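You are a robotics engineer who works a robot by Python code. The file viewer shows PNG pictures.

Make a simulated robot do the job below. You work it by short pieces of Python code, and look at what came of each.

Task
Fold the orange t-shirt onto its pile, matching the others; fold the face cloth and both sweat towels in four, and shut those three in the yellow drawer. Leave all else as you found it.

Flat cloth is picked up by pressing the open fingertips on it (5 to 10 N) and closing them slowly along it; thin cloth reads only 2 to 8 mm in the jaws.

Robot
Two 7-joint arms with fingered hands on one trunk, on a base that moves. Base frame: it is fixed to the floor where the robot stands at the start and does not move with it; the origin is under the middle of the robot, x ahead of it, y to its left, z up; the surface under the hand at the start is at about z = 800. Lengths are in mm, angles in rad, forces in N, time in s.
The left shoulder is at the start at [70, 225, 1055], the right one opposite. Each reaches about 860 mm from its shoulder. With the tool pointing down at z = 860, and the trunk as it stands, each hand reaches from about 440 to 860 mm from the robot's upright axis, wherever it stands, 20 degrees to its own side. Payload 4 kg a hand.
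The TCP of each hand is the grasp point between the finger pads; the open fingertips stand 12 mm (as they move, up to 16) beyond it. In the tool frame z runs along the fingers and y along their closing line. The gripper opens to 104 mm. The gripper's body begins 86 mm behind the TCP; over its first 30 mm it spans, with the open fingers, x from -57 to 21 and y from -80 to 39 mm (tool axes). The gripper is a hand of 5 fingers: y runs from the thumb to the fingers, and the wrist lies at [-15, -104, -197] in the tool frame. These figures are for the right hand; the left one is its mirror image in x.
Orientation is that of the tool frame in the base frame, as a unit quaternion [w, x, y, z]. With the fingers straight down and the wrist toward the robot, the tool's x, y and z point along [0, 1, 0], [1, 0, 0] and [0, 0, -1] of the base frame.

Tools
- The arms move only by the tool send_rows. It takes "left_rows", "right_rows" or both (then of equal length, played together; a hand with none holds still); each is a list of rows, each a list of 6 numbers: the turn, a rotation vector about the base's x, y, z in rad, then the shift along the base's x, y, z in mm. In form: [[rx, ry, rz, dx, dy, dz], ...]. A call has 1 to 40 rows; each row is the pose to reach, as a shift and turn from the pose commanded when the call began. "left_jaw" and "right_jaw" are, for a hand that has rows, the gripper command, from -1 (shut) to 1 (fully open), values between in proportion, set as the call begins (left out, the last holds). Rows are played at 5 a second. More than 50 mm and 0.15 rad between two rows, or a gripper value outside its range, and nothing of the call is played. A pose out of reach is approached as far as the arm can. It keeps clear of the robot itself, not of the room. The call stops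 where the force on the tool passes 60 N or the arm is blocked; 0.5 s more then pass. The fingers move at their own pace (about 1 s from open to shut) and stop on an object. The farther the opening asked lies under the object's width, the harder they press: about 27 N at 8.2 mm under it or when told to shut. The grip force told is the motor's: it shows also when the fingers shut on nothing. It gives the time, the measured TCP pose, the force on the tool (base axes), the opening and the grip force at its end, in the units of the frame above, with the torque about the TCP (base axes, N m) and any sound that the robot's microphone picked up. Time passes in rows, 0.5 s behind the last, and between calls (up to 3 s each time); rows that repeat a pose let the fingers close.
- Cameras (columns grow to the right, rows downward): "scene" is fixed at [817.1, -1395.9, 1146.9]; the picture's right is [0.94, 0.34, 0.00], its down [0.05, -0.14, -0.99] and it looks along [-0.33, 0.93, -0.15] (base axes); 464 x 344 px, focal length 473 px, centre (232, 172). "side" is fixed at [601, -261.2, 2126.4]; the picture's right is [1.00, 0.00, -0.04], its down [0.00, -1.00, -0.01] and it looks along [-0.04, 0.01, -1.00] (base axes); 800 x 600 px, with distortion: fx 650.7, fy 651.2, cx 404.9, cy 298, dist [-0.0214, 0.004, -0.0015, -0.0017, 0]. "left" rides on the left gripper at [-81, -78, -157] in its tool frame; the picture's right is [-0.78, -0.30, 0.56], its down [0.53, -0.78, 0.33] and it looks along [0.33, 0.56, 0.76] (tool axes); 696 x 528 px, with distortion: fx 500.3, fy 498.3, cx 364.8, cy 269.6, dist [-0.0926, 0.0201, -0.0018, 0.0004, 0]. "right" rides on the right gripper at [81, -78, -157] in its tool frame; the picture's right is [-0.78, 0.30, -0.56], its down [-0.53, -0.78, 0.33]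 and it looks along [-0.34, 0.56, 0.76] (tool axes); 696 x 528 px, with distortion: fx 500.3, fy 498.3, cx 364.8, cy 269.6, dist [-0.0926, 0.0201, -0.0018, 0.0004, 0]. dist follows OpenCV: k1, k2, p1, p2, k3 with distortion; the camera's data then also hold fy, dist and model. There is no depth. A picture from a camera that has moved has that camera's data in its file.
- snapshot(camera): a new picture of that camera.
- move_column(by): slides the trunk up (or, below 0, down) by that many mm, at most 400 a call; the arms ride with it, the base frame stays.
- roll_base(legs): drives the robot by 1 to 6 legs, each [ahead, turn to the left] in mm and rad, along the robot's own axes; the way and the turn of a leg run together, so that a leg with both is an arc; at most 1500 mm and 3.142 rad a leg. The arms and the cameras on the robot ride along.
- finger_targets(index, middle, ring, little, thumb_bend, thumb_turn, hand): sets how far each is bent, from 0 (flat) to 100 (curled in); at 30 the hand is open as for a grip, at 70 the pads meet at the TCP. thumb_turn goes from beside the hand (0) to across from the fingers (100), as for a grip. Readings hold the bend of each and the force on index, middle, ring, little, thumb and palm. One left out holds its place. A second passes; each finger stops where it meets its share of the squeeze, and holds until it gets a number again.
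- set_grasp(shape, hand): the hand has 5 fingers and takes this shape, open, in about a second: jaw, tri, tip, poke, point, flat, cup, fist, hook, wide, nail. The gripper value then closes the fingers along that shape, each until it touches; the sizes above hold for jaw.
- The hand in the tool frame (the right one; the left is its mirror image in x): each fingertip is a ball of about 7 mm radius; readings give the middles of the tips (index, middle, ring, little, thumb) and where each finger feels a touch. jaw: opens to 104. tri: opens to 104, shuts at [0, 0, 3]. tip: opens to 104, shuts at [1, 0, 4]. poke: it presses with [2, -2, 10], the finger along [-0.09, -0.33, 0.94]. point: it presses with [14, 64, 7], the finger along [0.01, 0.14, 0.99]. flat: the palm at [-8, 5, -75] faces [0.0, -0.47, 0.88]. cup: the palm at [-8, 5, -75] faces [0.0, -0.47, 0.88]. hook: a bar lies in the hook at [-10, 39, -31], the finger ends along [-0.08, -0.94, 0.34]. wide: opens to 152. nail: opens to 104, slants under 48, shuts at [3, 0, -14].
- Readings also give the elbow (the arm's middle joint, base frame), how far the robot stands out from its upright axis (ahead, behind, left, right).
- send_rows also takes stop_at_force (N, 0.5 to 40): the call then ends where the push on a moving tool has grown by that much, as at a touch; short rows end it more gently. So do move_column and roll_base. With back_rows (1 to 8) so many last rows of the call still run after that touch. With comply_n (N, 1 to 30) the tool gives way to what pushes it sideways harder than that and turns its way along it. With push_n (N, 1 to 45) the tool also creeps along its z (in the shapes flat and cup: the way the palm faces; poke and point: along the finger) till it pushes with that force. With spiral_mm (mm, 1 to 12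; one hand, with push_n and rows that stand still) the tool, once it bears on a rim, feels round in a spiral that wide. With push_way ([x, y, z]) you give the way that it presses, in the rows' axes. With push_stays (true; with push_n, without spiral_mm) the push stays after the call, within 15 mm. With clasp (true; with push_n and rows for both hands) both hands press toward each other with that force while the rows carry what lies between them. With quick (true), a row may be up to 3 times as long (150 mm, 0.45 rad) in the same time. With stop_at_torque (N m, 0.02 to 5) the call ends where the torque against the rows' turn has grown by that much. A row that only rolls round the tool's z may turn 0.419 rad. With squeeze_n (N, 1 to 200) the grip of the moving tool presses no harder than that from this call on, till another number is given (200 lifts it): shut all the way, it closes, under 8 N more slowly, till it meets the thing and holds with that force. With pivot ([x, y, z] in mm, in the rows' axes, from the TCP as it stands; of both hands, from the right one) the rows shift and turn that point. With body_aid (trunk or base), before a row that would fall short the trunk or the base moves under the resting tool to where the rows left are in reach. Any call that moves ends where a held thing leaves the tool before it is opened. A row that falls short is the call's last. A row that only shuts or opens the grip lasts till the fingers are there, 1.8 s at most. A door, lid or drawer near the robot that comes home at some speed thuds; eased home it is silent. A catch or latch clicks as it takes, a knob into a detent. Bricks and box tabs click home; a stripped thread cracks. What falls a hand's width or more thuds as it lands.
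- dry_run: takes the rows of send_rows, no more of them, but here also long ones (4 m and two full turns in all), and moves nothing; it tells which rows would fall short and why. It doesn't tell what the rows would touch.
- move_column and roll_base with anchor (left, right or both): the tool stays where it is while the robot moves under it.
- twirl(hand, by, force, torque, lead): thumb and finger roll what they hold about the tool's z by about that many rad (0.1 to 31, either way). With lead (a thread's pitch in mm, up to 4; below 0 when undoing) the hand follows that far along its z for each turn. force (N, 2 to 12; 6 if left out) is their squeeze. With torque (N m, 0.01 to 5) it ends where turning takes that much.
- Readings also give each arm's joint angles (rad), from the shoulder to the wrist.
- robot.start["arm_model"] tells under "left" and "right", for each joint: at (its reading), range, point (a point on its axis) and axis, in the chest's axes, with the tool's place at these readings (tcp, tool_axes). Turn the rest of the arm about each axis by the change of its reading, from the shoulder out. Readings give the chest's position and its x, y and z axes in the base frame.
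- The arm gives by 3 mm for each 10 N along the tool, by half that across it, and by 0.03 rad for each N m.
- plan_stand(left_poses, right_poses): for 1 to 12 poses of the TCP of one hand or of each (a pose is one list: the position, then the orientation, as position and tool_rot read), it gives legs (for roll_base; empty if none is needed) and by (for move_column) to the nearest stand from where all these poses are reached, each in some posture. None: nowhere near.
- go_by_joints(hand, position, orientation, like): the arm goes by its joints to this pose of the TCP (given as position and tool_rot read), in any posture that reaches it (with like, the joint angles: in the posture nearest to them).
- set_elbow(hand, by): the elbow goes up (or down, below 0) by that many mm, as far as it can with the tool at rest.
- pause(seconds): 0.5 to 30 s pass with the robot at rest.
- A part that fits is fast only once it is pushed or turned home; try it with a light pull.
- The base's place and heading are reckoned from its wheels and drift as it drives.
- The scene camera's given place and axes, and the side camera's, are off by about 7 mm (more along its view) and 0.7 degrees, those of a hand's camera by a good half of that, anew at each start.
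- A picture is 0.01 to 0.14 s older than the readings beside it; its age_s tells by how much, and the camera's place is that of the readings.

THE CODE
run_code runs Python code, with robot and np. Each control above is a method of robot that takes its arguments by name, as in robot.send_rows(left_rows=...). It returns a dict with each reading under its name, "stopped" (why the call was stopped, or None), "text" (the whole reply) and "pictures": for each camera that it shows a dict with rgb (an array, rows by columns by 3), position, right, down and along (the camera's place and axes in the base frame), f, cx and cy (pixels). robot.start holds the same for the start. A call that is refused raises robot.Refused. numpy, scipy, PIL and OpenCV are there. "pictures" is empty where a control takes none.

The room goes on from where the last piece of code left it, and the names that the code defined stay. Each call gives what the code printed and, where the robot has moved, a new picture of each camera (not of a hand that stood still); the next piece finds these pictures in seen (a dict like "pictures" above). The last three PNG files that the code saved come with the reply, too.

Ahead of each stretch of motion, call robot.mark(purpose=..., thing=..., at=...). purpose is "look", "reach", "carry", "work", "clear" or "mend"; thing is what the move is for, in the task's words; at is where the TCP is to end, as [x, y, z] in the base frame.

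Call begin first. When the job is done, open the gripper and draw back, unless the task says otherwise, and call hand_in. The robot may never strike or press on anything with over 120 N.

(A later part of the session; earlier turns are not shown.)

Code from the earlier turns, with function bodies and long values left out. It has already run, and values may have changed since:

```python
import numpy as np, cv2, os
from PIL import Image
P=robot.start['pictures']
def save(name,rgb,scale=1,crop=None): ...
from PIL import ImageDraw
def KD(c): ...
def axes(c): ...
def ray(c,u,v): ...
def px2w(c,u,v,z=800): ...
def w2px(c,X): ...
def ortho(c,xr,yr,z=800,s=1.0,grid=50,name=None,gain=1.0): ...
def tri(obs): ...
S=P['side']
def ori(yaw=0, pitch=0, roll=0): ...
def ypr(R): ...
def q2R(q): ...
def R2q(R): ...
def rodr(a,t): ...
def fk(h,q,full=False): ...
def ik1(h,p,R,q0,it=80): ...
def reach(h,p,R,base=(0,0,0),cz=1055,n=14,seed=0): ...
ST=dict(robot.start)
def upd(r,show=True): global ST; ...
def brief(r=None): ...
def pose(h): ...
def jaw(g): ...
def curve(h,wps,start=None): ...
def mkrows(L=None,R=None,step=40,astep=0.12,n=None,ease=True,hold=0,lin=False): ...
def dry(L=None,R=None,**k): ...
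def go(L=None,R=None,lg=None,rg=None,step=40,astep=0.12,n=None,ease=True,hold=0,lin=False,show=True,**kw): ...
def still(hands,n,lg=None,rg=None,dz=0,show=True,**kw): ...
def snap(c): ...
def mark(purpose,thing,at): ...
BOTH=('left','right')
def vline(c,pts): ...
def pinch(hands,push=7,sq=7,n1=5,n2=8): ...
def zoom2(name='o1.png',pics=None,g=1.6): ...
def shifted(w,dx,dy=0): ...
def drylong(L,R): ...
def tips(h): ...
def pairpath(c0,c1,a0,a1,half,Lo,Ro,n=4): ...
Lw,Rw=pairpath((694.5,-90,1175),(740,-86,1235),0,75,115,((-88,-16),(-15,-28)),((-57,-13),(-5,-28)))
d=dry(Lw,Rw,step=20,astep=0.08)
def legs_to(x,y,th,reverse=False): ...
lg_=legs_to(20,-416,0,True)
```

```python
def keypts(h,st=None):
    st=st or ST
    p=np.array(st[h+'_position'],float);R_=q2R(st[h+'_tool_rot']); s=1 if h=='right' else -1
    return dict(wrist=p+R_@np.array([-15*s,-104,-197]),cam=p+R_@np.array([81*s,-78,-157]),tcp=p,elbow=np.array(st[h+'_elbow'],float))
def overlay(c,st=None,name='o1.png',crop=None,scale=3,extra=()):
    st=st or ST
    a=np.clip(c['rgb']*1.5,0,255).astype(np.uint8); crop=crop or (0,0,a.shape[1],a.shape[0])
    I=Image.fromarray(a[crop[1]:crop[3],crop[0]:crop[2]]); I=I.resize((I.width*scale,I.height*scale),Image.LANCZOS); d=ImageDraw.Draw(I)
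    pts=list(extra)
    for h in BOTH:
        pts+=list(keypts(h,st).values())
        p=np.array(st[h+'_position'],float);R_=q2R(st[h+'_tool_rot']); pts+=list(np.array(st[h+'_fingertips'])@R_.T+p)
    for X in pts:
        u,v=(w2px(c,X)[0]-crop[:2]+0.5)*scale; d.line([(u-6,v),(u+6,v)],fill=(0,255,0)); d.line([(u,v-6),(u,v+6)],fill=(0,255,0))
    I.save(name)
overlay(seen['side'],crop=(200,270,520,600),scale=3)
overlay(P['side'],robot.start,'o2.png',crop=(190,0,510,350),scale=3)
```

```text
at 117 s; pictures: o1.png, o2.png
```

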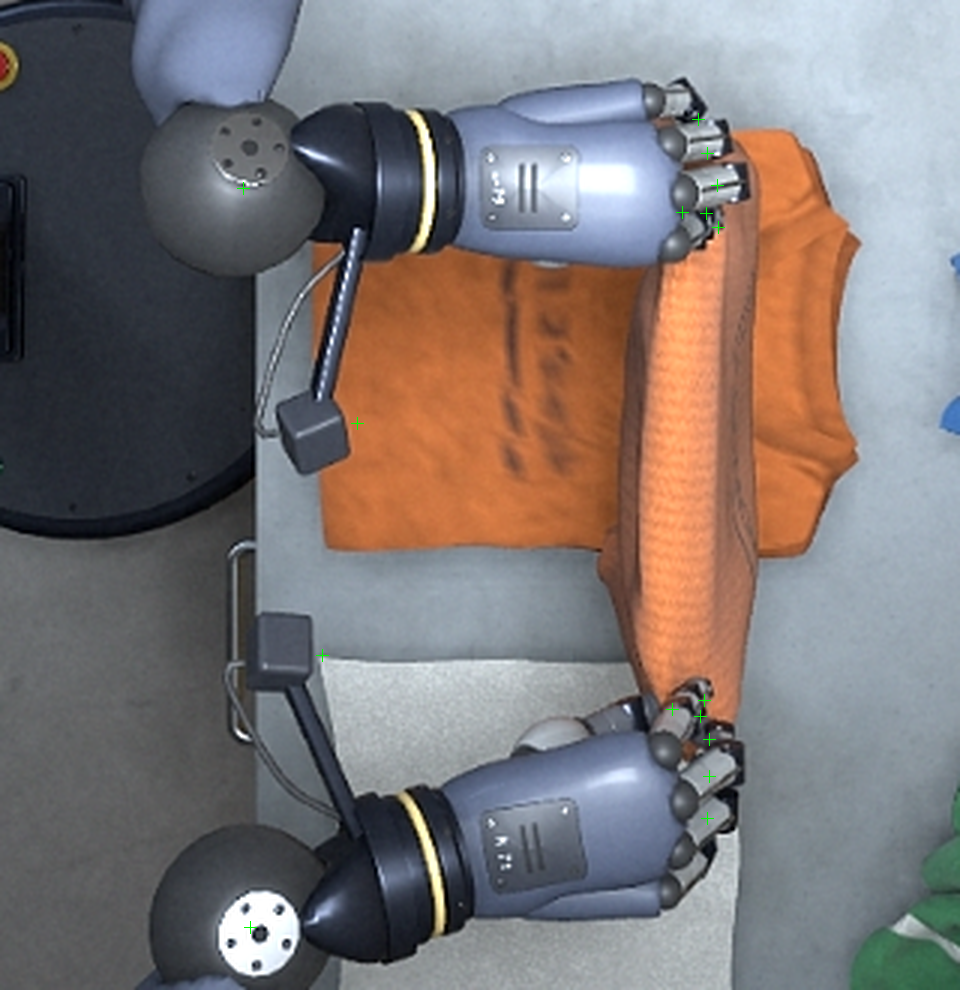

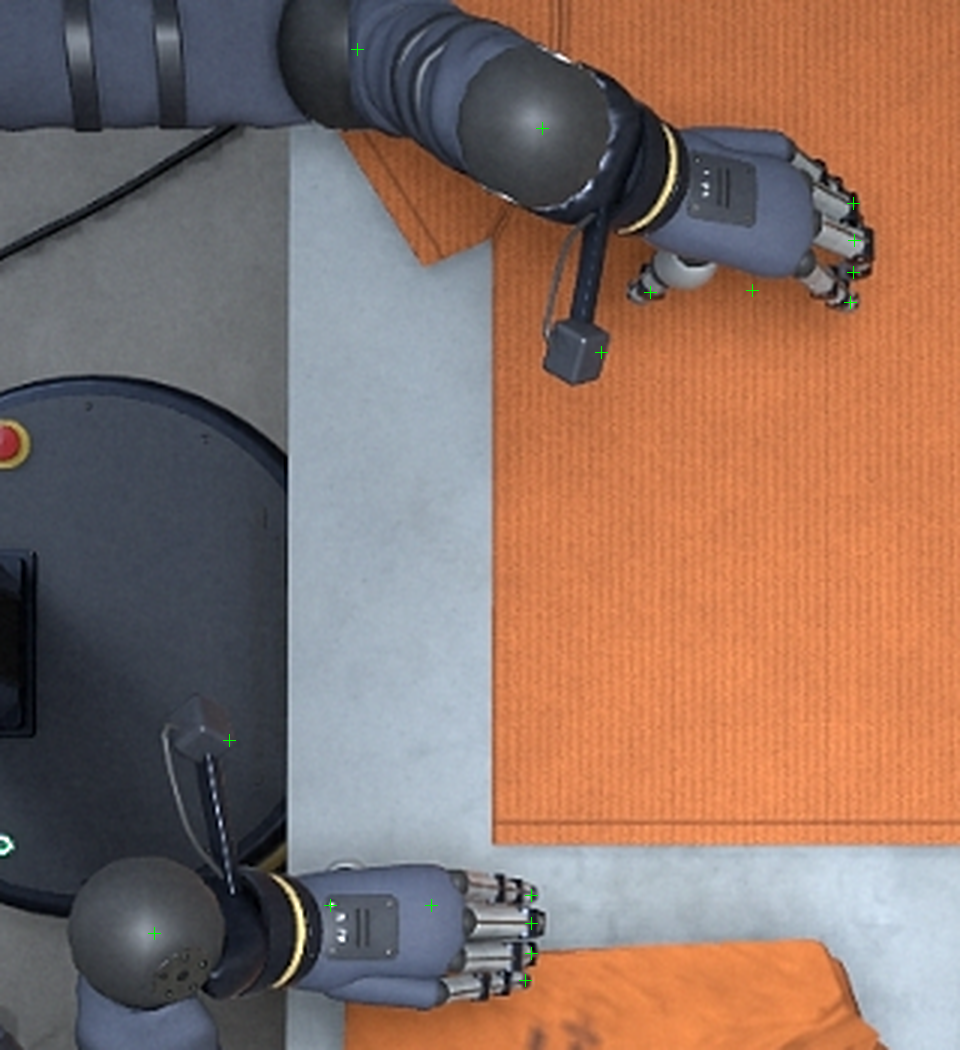

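```python
yc=-419
def both(pts,yl=0,half=115):
    L=[((x,yc+half,z),ori(yl,p)) for x,z,p,yr in pts]; R=[((x,yc-half,z),ori(yr,p)) for x,z,p,yr in pts]; return L,R
A=[(730,1228,-28,5),(772,1185,-28,2),(745,1140,-28,0),(670,1105,-28,-4),(590,1060,-28,-8)]
B=[(490,985,-29,-14),(415,905,-30,-18),(388,868,-30,-20)]
C=[(340,880,-20,-20),(335,930,-10,-20)]
drylong(*both(A+B+C))
Lw,Rw=both(A)
d=dry(Lw,Rw,step=22)
if 'every row' in d['text']:
    r=go(Lw,Rw,step=22)
    save('o1.png',np.clip(snap('scene')['rgb']*2.0,0,255),5,(160,80,400,290))
```

```text
every row is in reach
dry 23 rows: every row is in reach
left fingertips at the last pose, as now bent (base frame): [[594.0, -311.0, 1058.0], [594.0, -293.0, 1058.0], [589.0, -277.0, 1061.0], [585.0, -262.0, 1072.0], [578.0, -305.0, 1051.0]]
right fingertips at the last pose, as now bent (base frame): [[593.0, -529.0, 1058.0], [589.0, -547.0, 1057.0], [584.0, -562.0, 1060.0], [579.0, -576.0, 1072.0], [576.0, -532.0, 1049.0]]
t 123.4 stopped: None base [18.3, -418.5, -0.01] chest z 1344.6
  L [ 588.7 -304.6 1060.9] ypr [ -0.2 -28.1  -0. ] F [ 2.5  0.3 -0.9] gap 0.0 grip 9.9 ff [0.1, 0.0, 0.0, 0.0, 0.0, 0.1] elb [282.0, -5.0, 1152.0]
  R [ 589.2 -534.3 1060.3] ypr [ -7.9 -27.7   0.1] F [ 3.1  0.1 -0.6] gap 0.0 grip 9.9 ff [0.1, 0.0, 0.0, 0.1, 0.0, 0.0] elb [387.0, -783.0, 1358.0]
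  >> left joints allow a turn about the tool's z of: [1.396, -1.571] | right joints allow a turn about the tool's z of: [1.396, -1.396]
at 124 s; pictures: scene, right, left, side, o1.png
```

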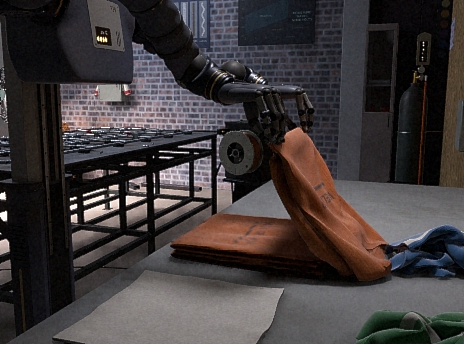

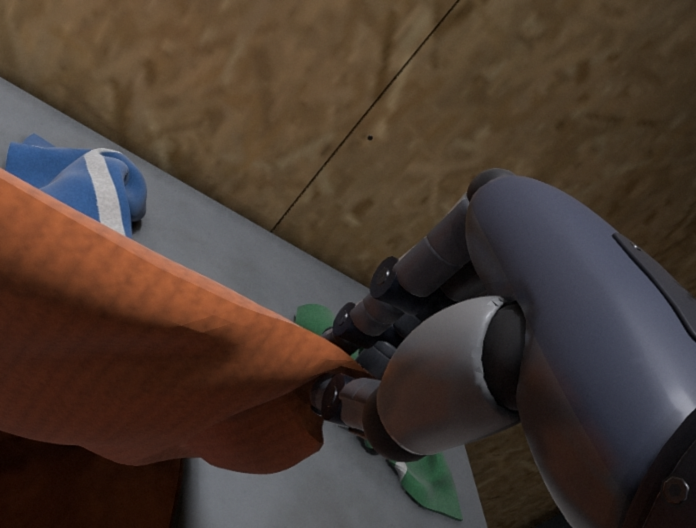

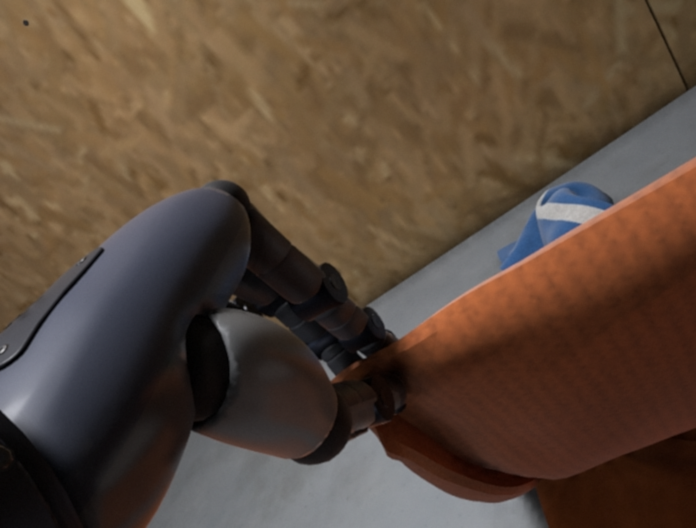

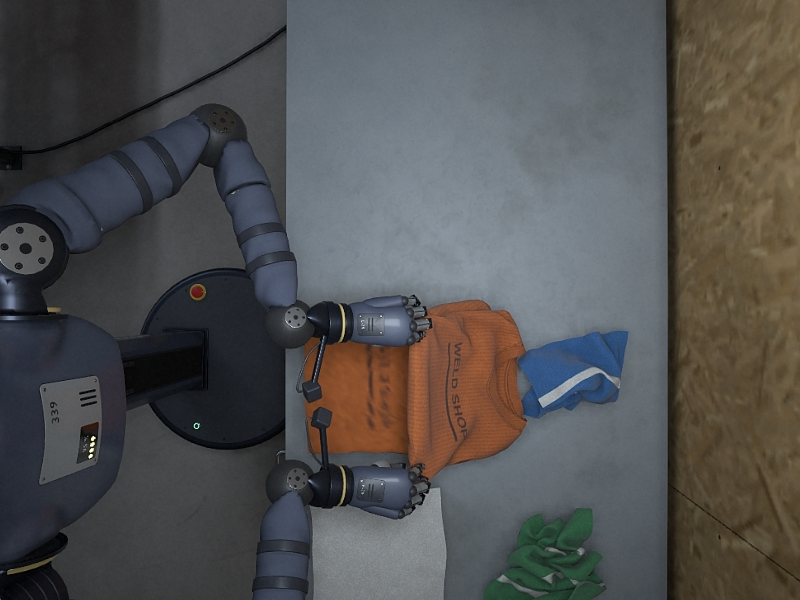

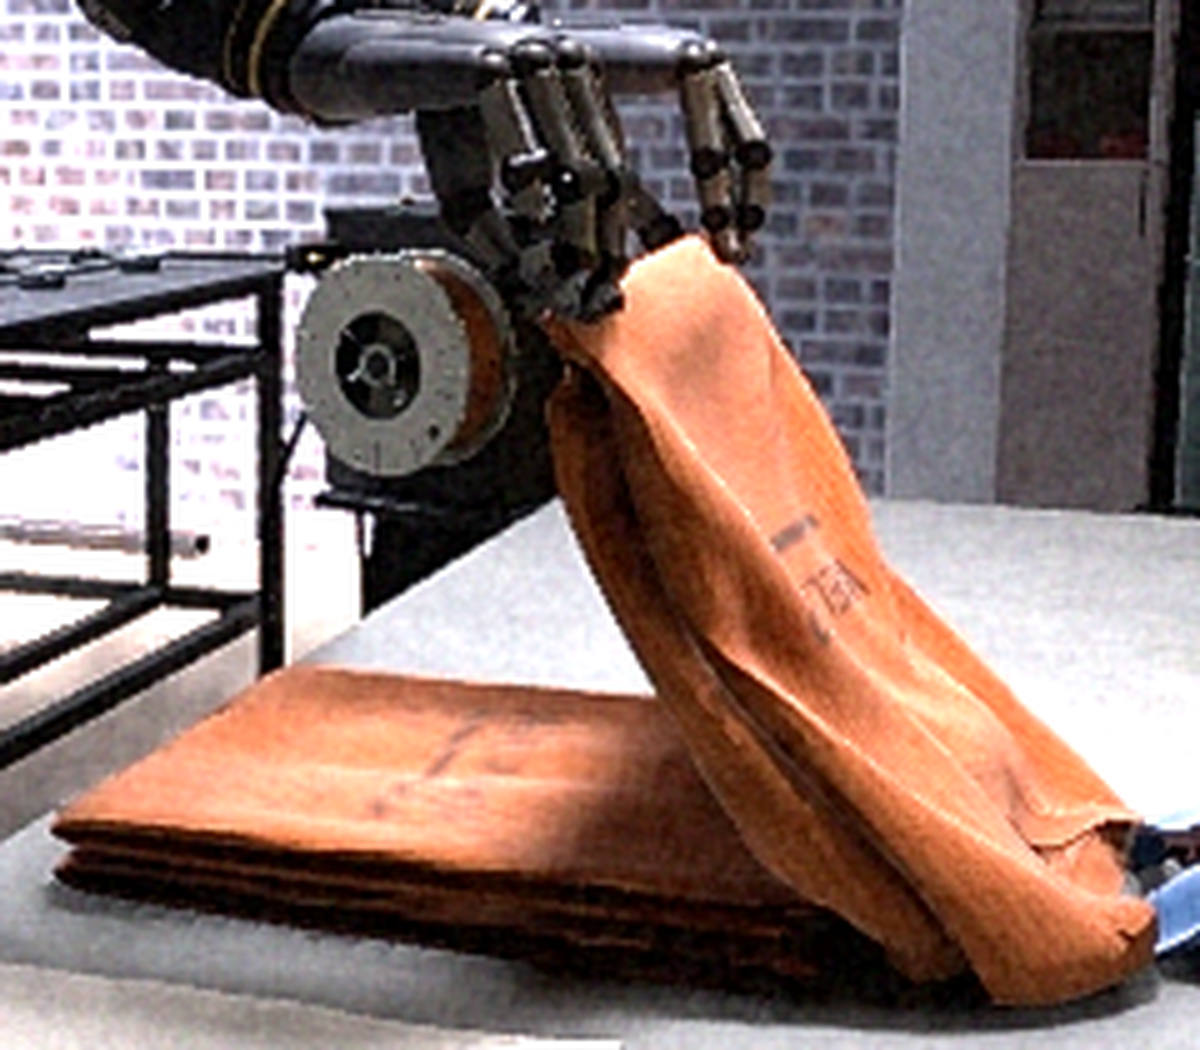

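```python
Lw,Rw=both([(490,990,-29,-12),(418,912,-30,-14),(390,872,-30,-15)])
d=dry(Lw,Rw,step=20)
if 'every row' in d['text']:
    r=go(Lw,Rw,step=20)
    save('o1.png',np.clip(snap('scene')['rgb']*2.0,0,255),5,(140,150,400,290))
    ortho(snap('side'),(280,820),(-640,-200),z=850,s=2.2,name='o2.png',gain=1.3)
```

```text
dry 17 rows: every row is in reach
left fingertips at the last pose, as now bent (base frame): [[395.0, -310.0, 870.0], [396.0, -292.0, 869.0], [390.0, -276.0, 872.0], [386.0, -261.0, 883.0], [380.0, -304.0, 862.0]]
right fingertips at the last pose, as now bent (base frame): [[394.0, -529.0, 869.0], [389.0, -547.0, 869.0], [382.0, -561.0, 872.0], [375.0, -574.0, 884.0], [378.0, -531.0, 860.0]]
t 127.9 stopped: None base [18.3, -418.5, -0.01] chest z 1345.3
  L [ 390.6 -303.9  871.7] ypr [  0.5 -29.7  -0.1] F [ 2.2 -0.3  1. ] gap 0.0 grip 9.9 ff [0.1, 0.1, 0.0, 0.1, 0.1, 0.0] elb [157.0, 2.0, 1088.0]
  R [ 389.8 -533.4  872.1] ypr [-14.8 -30.2  -0.1] F [ 4.9 -0.2 -0.4] gap 0.0 grip 10.4 ff [0.0, 0.0, 0.0, 0.0, 0.1, 0.1] elb [259.0, -784.0, 1100.0]
  >> left joints allow a turn about the tool's z of: [2.269, -2.443] | right joints allow a turn about the tool's z of: [1.92, -5.76]
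at 128 s; pictures: scene, right, left, side, o1.png, o2.png
```

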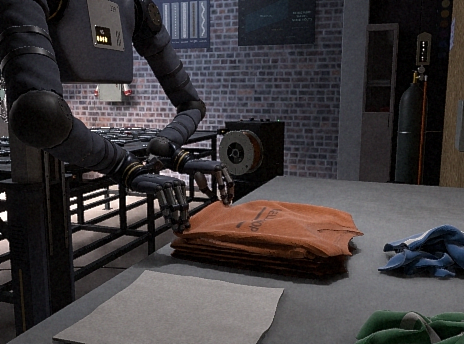

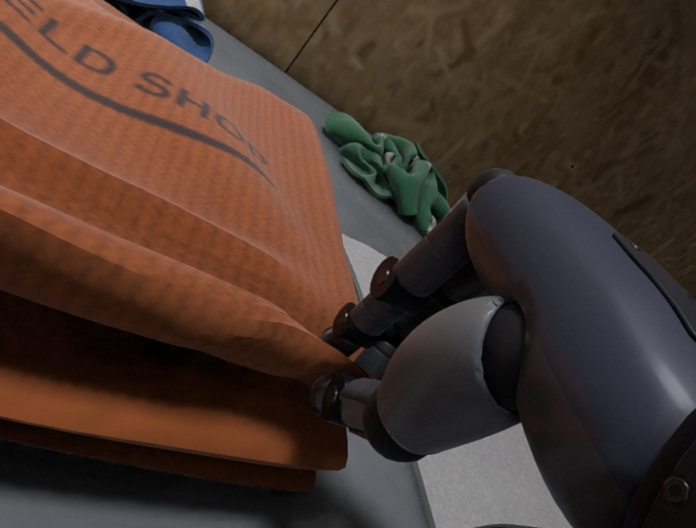

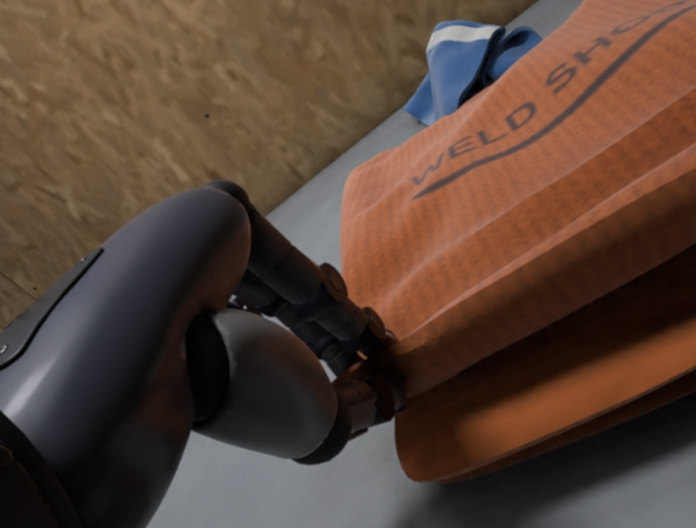

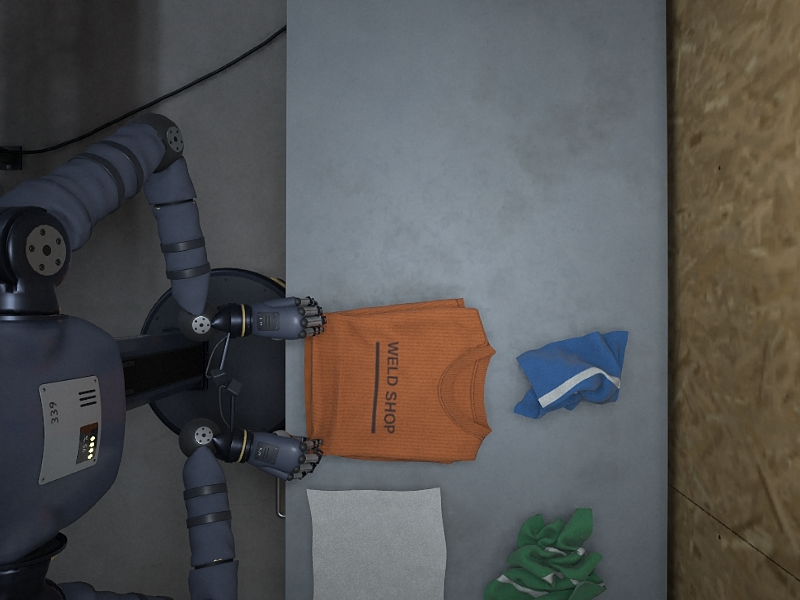

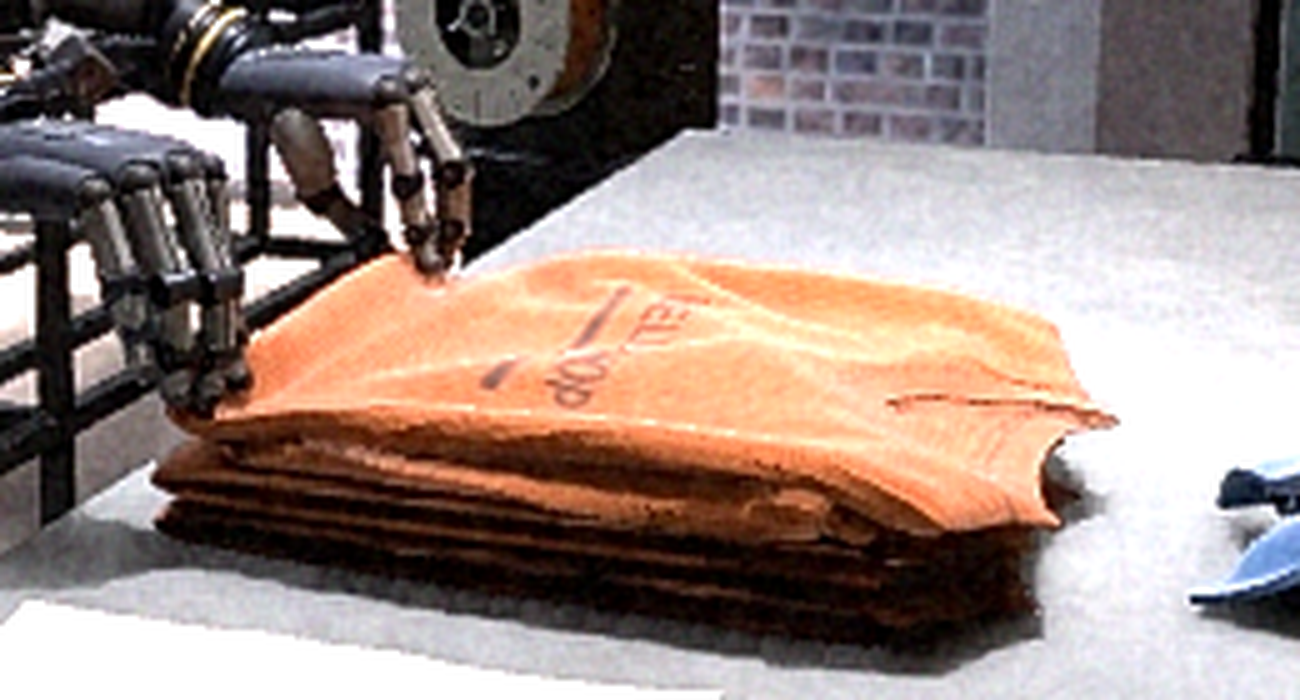

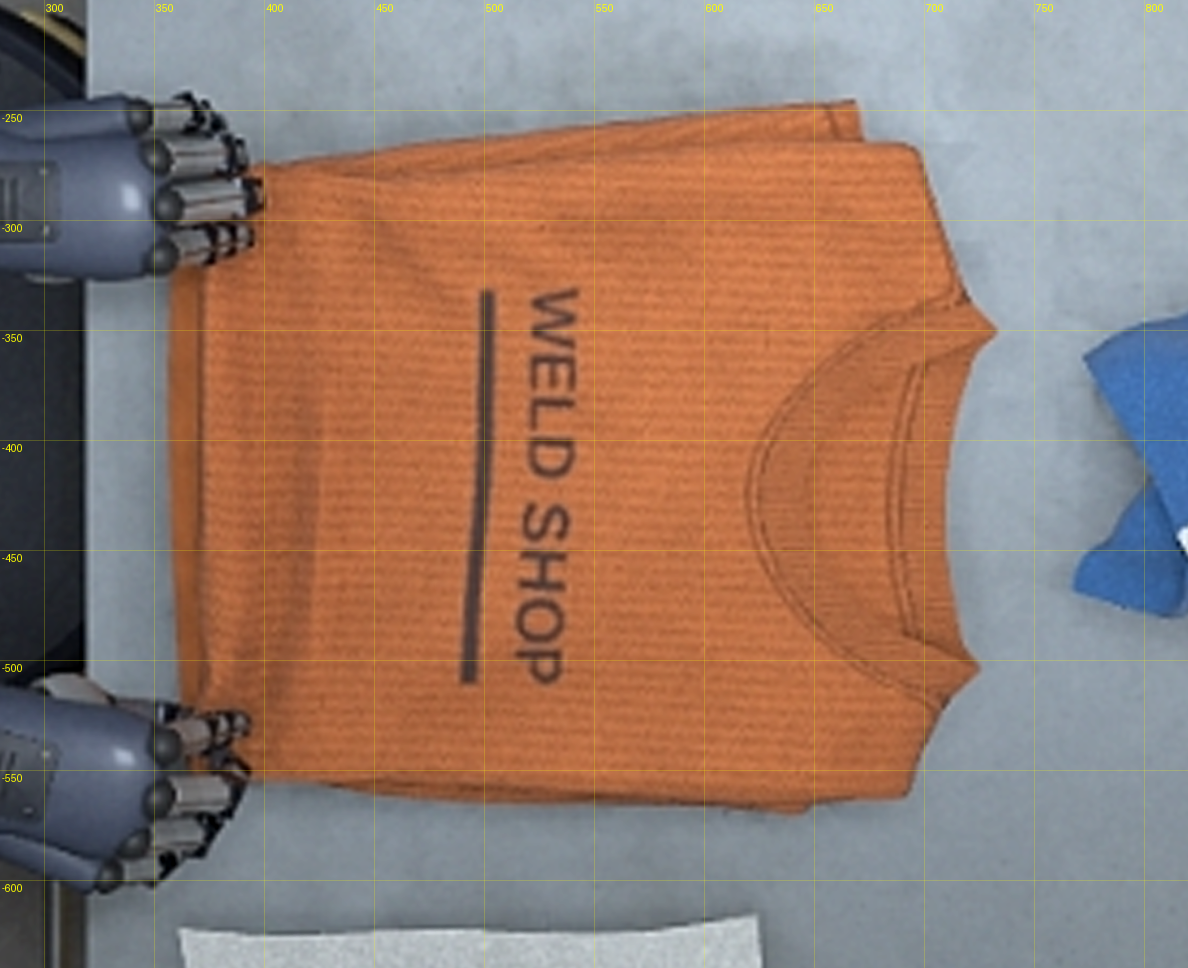

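```python
yc=-422
Lw,Rw=both([(377,868,-30,-15)])
go(Lw,Rw,n=3,show=False)
mark('clear','orange t-shirt',(325,-305,930))
Lw,Rw=both([(374,871,-28,-15),(340,874,-24,-14),(325,915,-15,-10)],half=118)
d=dry(Lw,Rw,step=12)
if 'every row' in d['text']:
    r=go(Lw,Rw,lg=38,rg=38,step=12)
    save('o1.png',np.clip(snap('scene')['rgb']*2.0,0,255),5,(140,150,400,290))
    ortho(snap('side'),(280,820),(-640,-200),z=850,s=2.2,name='o2.png',gain=1.3)
```

```text
dry 9 rows: every row is in reach
left fingertips at the last pose, as now bent (base frame): [[329.0, -311.0, 911.0], [329.0, -293.0, 910.0], [325.0, -277.0, 914.0], [324.0, -262.0, 927.0], [312.0, -304.0, 908.0]]
right fingertips at the last pose, as now bent (base frame): [[328.0, -535.0, 911.0], [324.0, -553.0, 911.0], [318.0, -568.0, 914.0], [316.0, -582.0, 927.0], [309.0, -538.0, 906.0]]
t 131.4 stopped: None base [18.3, -418.5, -0.01] chest z 1345.5
  L [ 325.  -304.6  914.6] ypr [ -0.2 -15.2  -0.1] F [1.9 0.  2. ] gap 37.5 grip 0.0 ff [0.1, 0.0, 0.0, 0.0, 0.0, 0.1] elb [144.0, 20.0, 1100.0]
  R [ 324.6 -540.6  914.4] ypr [-10.5 -14.7   0.2] F [ 2.9 -0.4 -0.7] gap 38.0 grip 0.1 ff [0.0, 0.0, 0.0, 0.0, 0.0, 0.0] elb [202.0, -837.0, 1102.0]
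  >> left joints allow a turn about the tool's z of: [2.094, -1.571] | right joints allow a turn about the tool's z of: [1.396, -2.094]
at 131 s; pictures: scene, right, left, side, o1.png, o2.png
```

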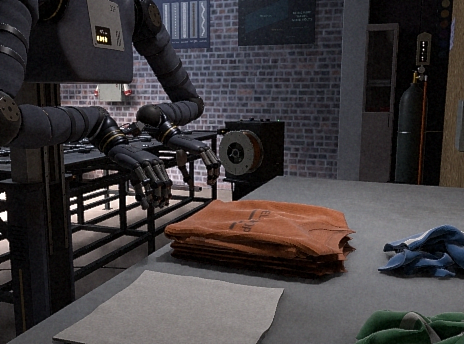

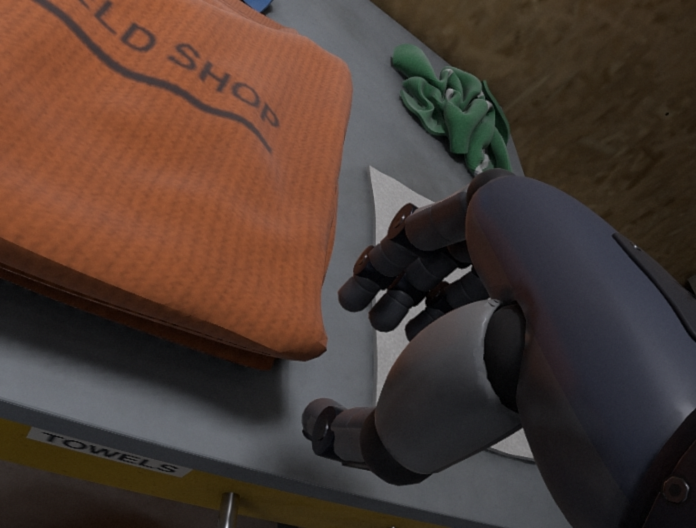

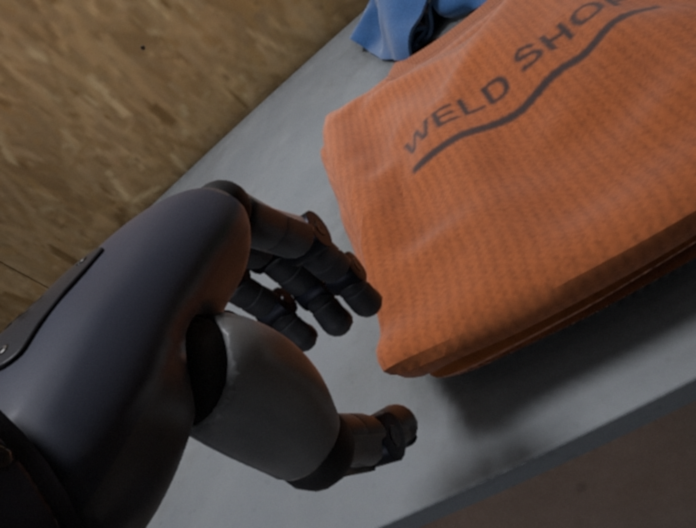

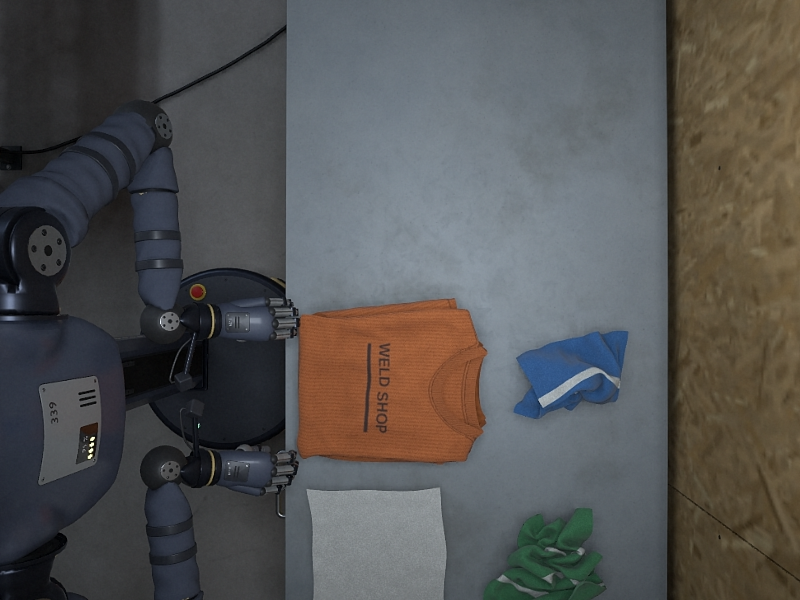

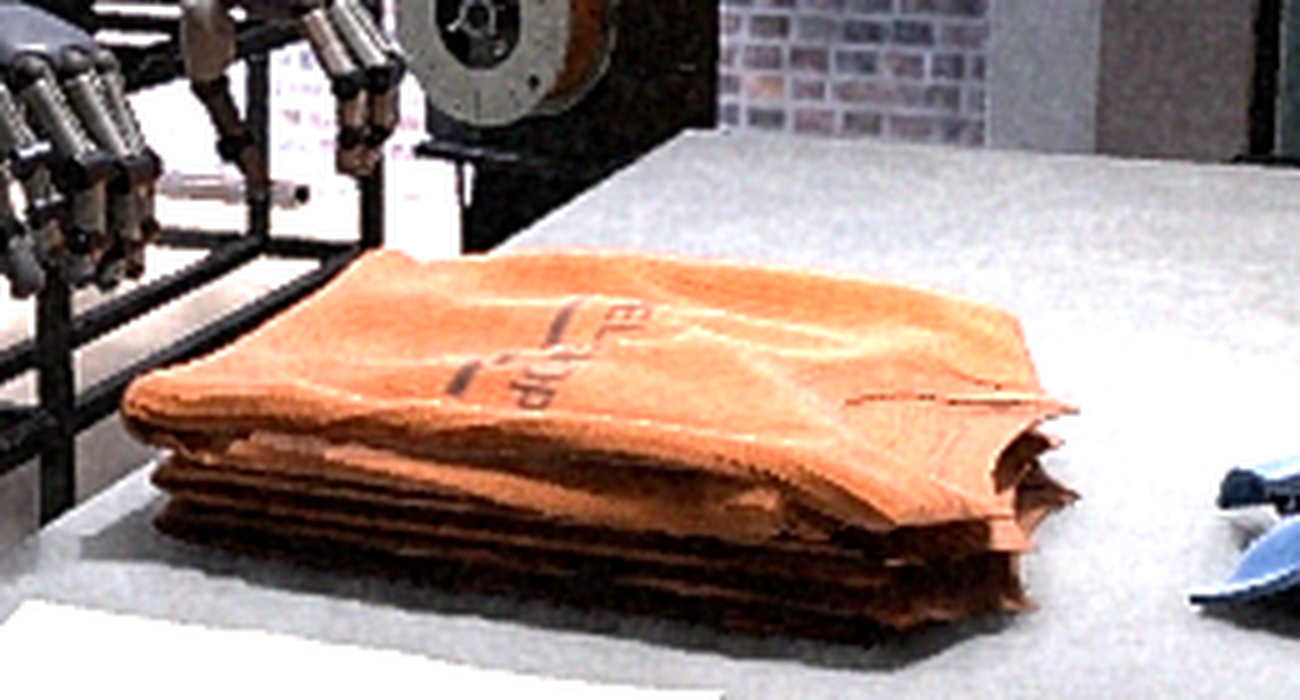

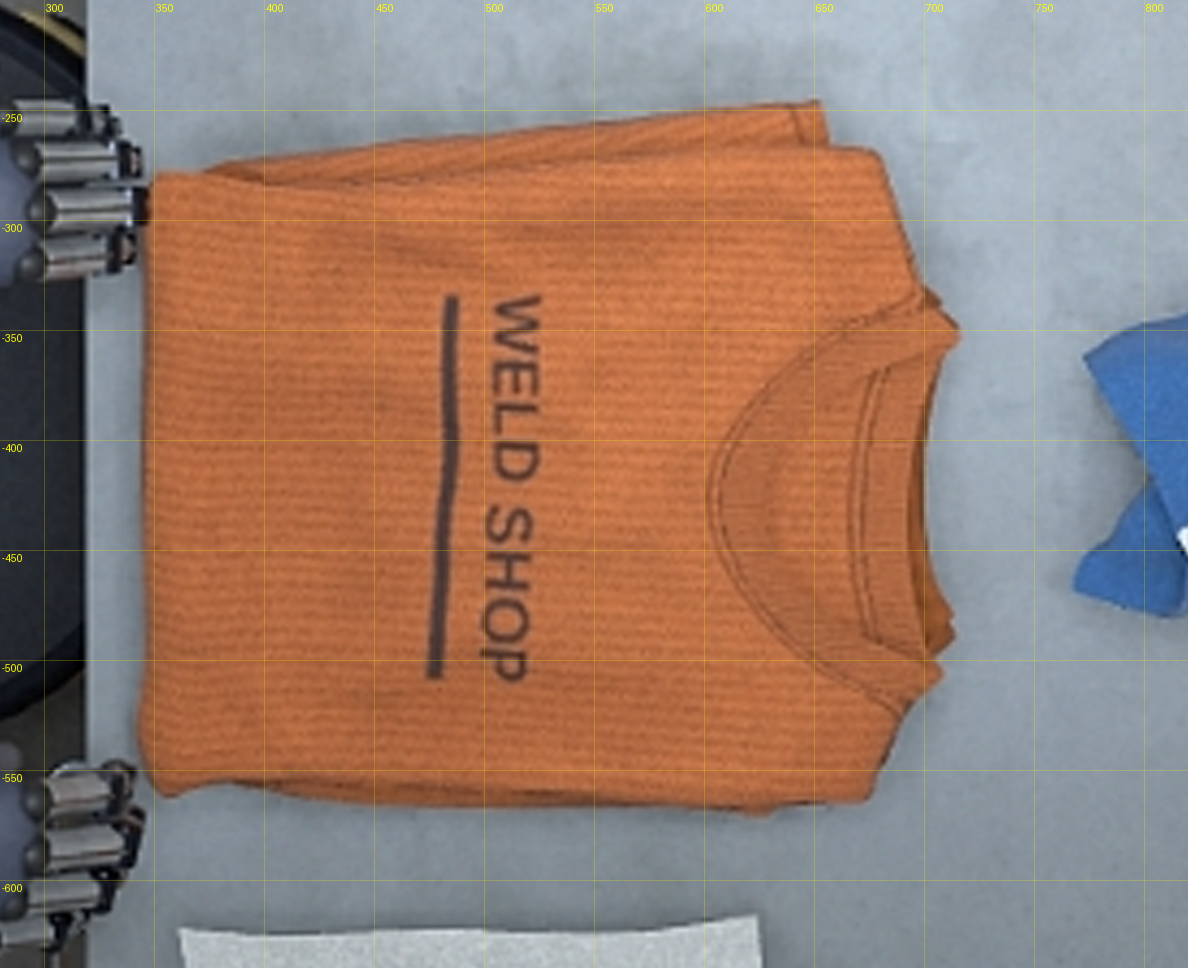

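```python
Lc=seen['left'];Rc=seen['right'];S7=seen['side']
RDRAW=Rc
save('o1.png',np.clip(Lc['rgb'][80:400,290:560]*1.6,0,255),3.5)
save('o2.png',np.clip(Rc['rgb'][380:528,0:480]*2.5,0,255),3)
print(tri([(Lc,323,153),(S7,455.5,298)]))
print(tri([(Lc,328,117),(S7,468,309.5)]))
print('pile L near',px2w(Lc,440,377,803))
print('handle post',tri([(Rc,230,497),(S,285,452)]),tri([(Rc,224,527),(S,280,453)]))
```

```text
(array([ 655.7, -247.6,  841.3]), [array([-1.3,  1.4]), array([0.3, 0.9])])
(array([ 679.3, -270.5,  857.2]), [array([-1.6,  1.6]), array([0.3, 1.1])])
pile L near [ 383.8 -282.6  803. ]
handle post (array([ 305. , -561.8,  774.8]), [array([8.7, 4.6]), array([ 1.1, -2.5])]) (array([ 291.7, -566.8,  761.8]), [array([9. , 4.9]), array([ 1.2, -2.6])])
at 131 s; pictures: o1.png, o2.png
```

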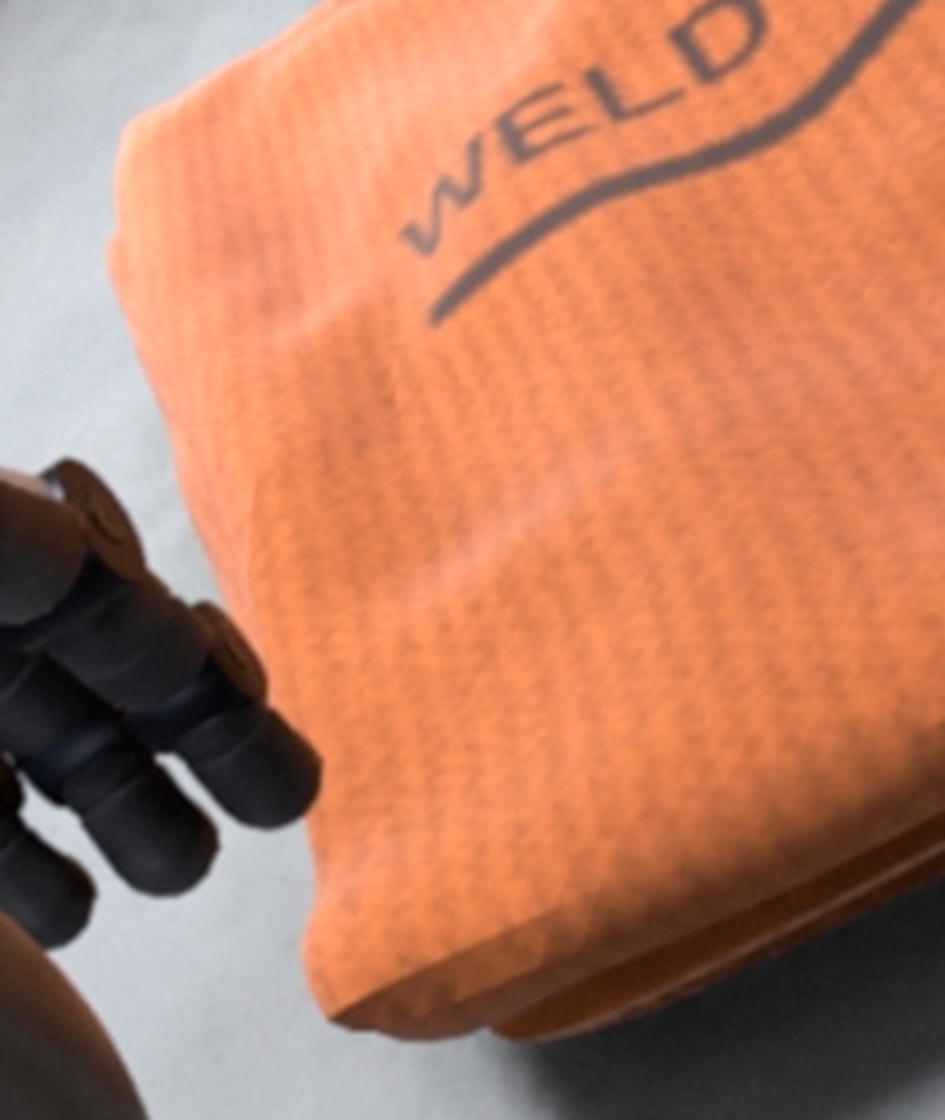

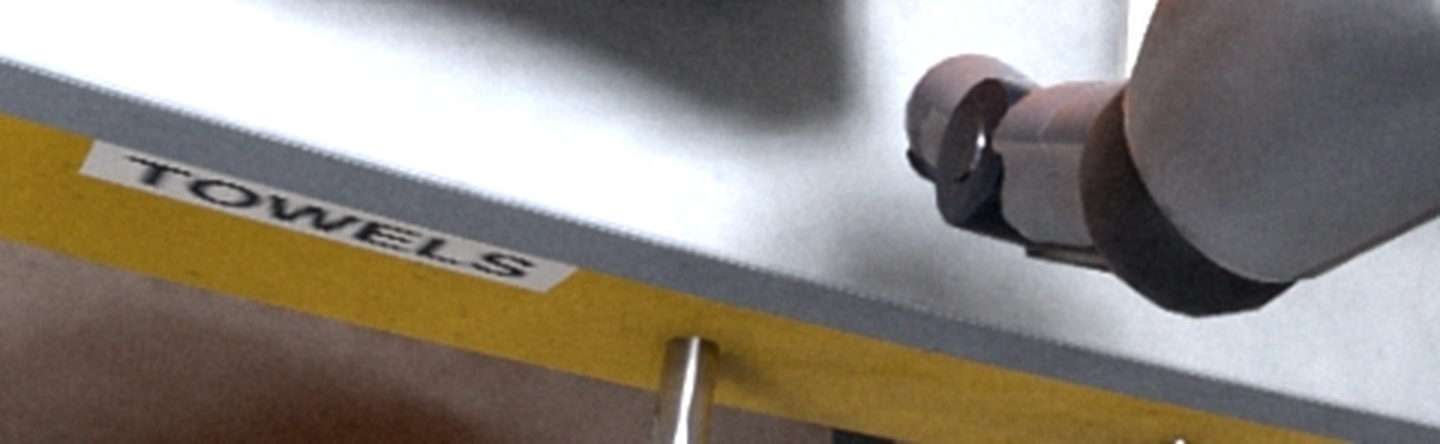

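```python
Lw=[((450,-235,935),ori(3,-5)),((580,-222,890),ori(6)),((585,-226,842),ori(6))]
Rw=[((450,-590,935),ori(-4,-5)),((580,-598,890),ori(-3)),((585,-594,842),ori(-3))]
L2=[((585,-269,843),ori(6))];R2=[((585,-565,843),ori(-3))]
L3=[((583,-250,850),ori(6)),((575,-240,915),ori(6))];R3=[((583,-584,850),ori(-3)),((575,-595,915),ori(-3))]
r=drylong(Lw+L2+L3,Rw+R2+R3)
if 'every row' in r['text']:
    mark('work','orange t-shirt',(585,-269,843))
    go(Lw,Rw,lg=90,rg=90,step=35,show=False)
    go(L2,R2,n=7,stop_at_force=8)
    mark('clear','orange t-shirt',(575,-240,915))
    go(L3,R3,step=25)
    save('o1.png',np.clip(snap('scene')['rgb']*2.0,0,255),5,(140,150,400,290))
    ortho(snap('side'),(280,820),(-640,-200),z=850,s=2.2,name='o2.png',gain=1.3)
```

```text
every row is in reach
t 136.7 stopped: None base [18.3, -418.5, -0.01] chest z 1345.3
  L [ 585.2 -268.   842.6] ypr [ 6.  -0.   0.2] F [ 1.3  2.3 -0.9] gap 91.5 grip 0.0 ff [0.0, 0.0, 0.1, 0.0, 0.0, 0.0] elb [279.0, -42.0, 1121.0]
  R [ 585.5 -565.7  843.4] ypr [-3.1 -0.  -0.2] F [-0.7 -1.2 -0.8] gap 90.0 grip 0.1 ff [0.1, 0.0, 0.1, 0.0, 0.4, 0.0] elb [305.0, -804.0, 1155.0]
  >> left joints allow a turn about the tool's z of: [0.873, -1.92] | right joints allow a turn about the tool's z of: [1.92, -0.698]
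t 138.2 stopped: None base [18.3, -418.5, -0.01] chest z 1344.9
  L [ 574.7 -241.2  915.8] ypr [ 5.9 -0.2 -0. ] F [ 3.4  0.9 -2.7] gap 91.2 grip 0.0 ff [0.0, 0.0, 0.0, 0.0, 0.0, 0.1] elb [274.0, 2.0, 1152.0]
  R [ 574.5 -595.1  914.5] ypr [-2.8  0.   0.2] F [-0.6  1.3 -0.8] gap 89.5 grip 0.0 ff [0.0, 0.0, 0.0, 0.0, 0.1, 0.0] elb [295.0, -850.0, 1192.0]
  >> left joints allow a turn about the tool's z of: [3.491, -2.269] | right joints allow a turn about the tool's z of: [2.443, -0.698]
at 138 s; pictures: scene, right, left, side, o1.png, o2.png
```

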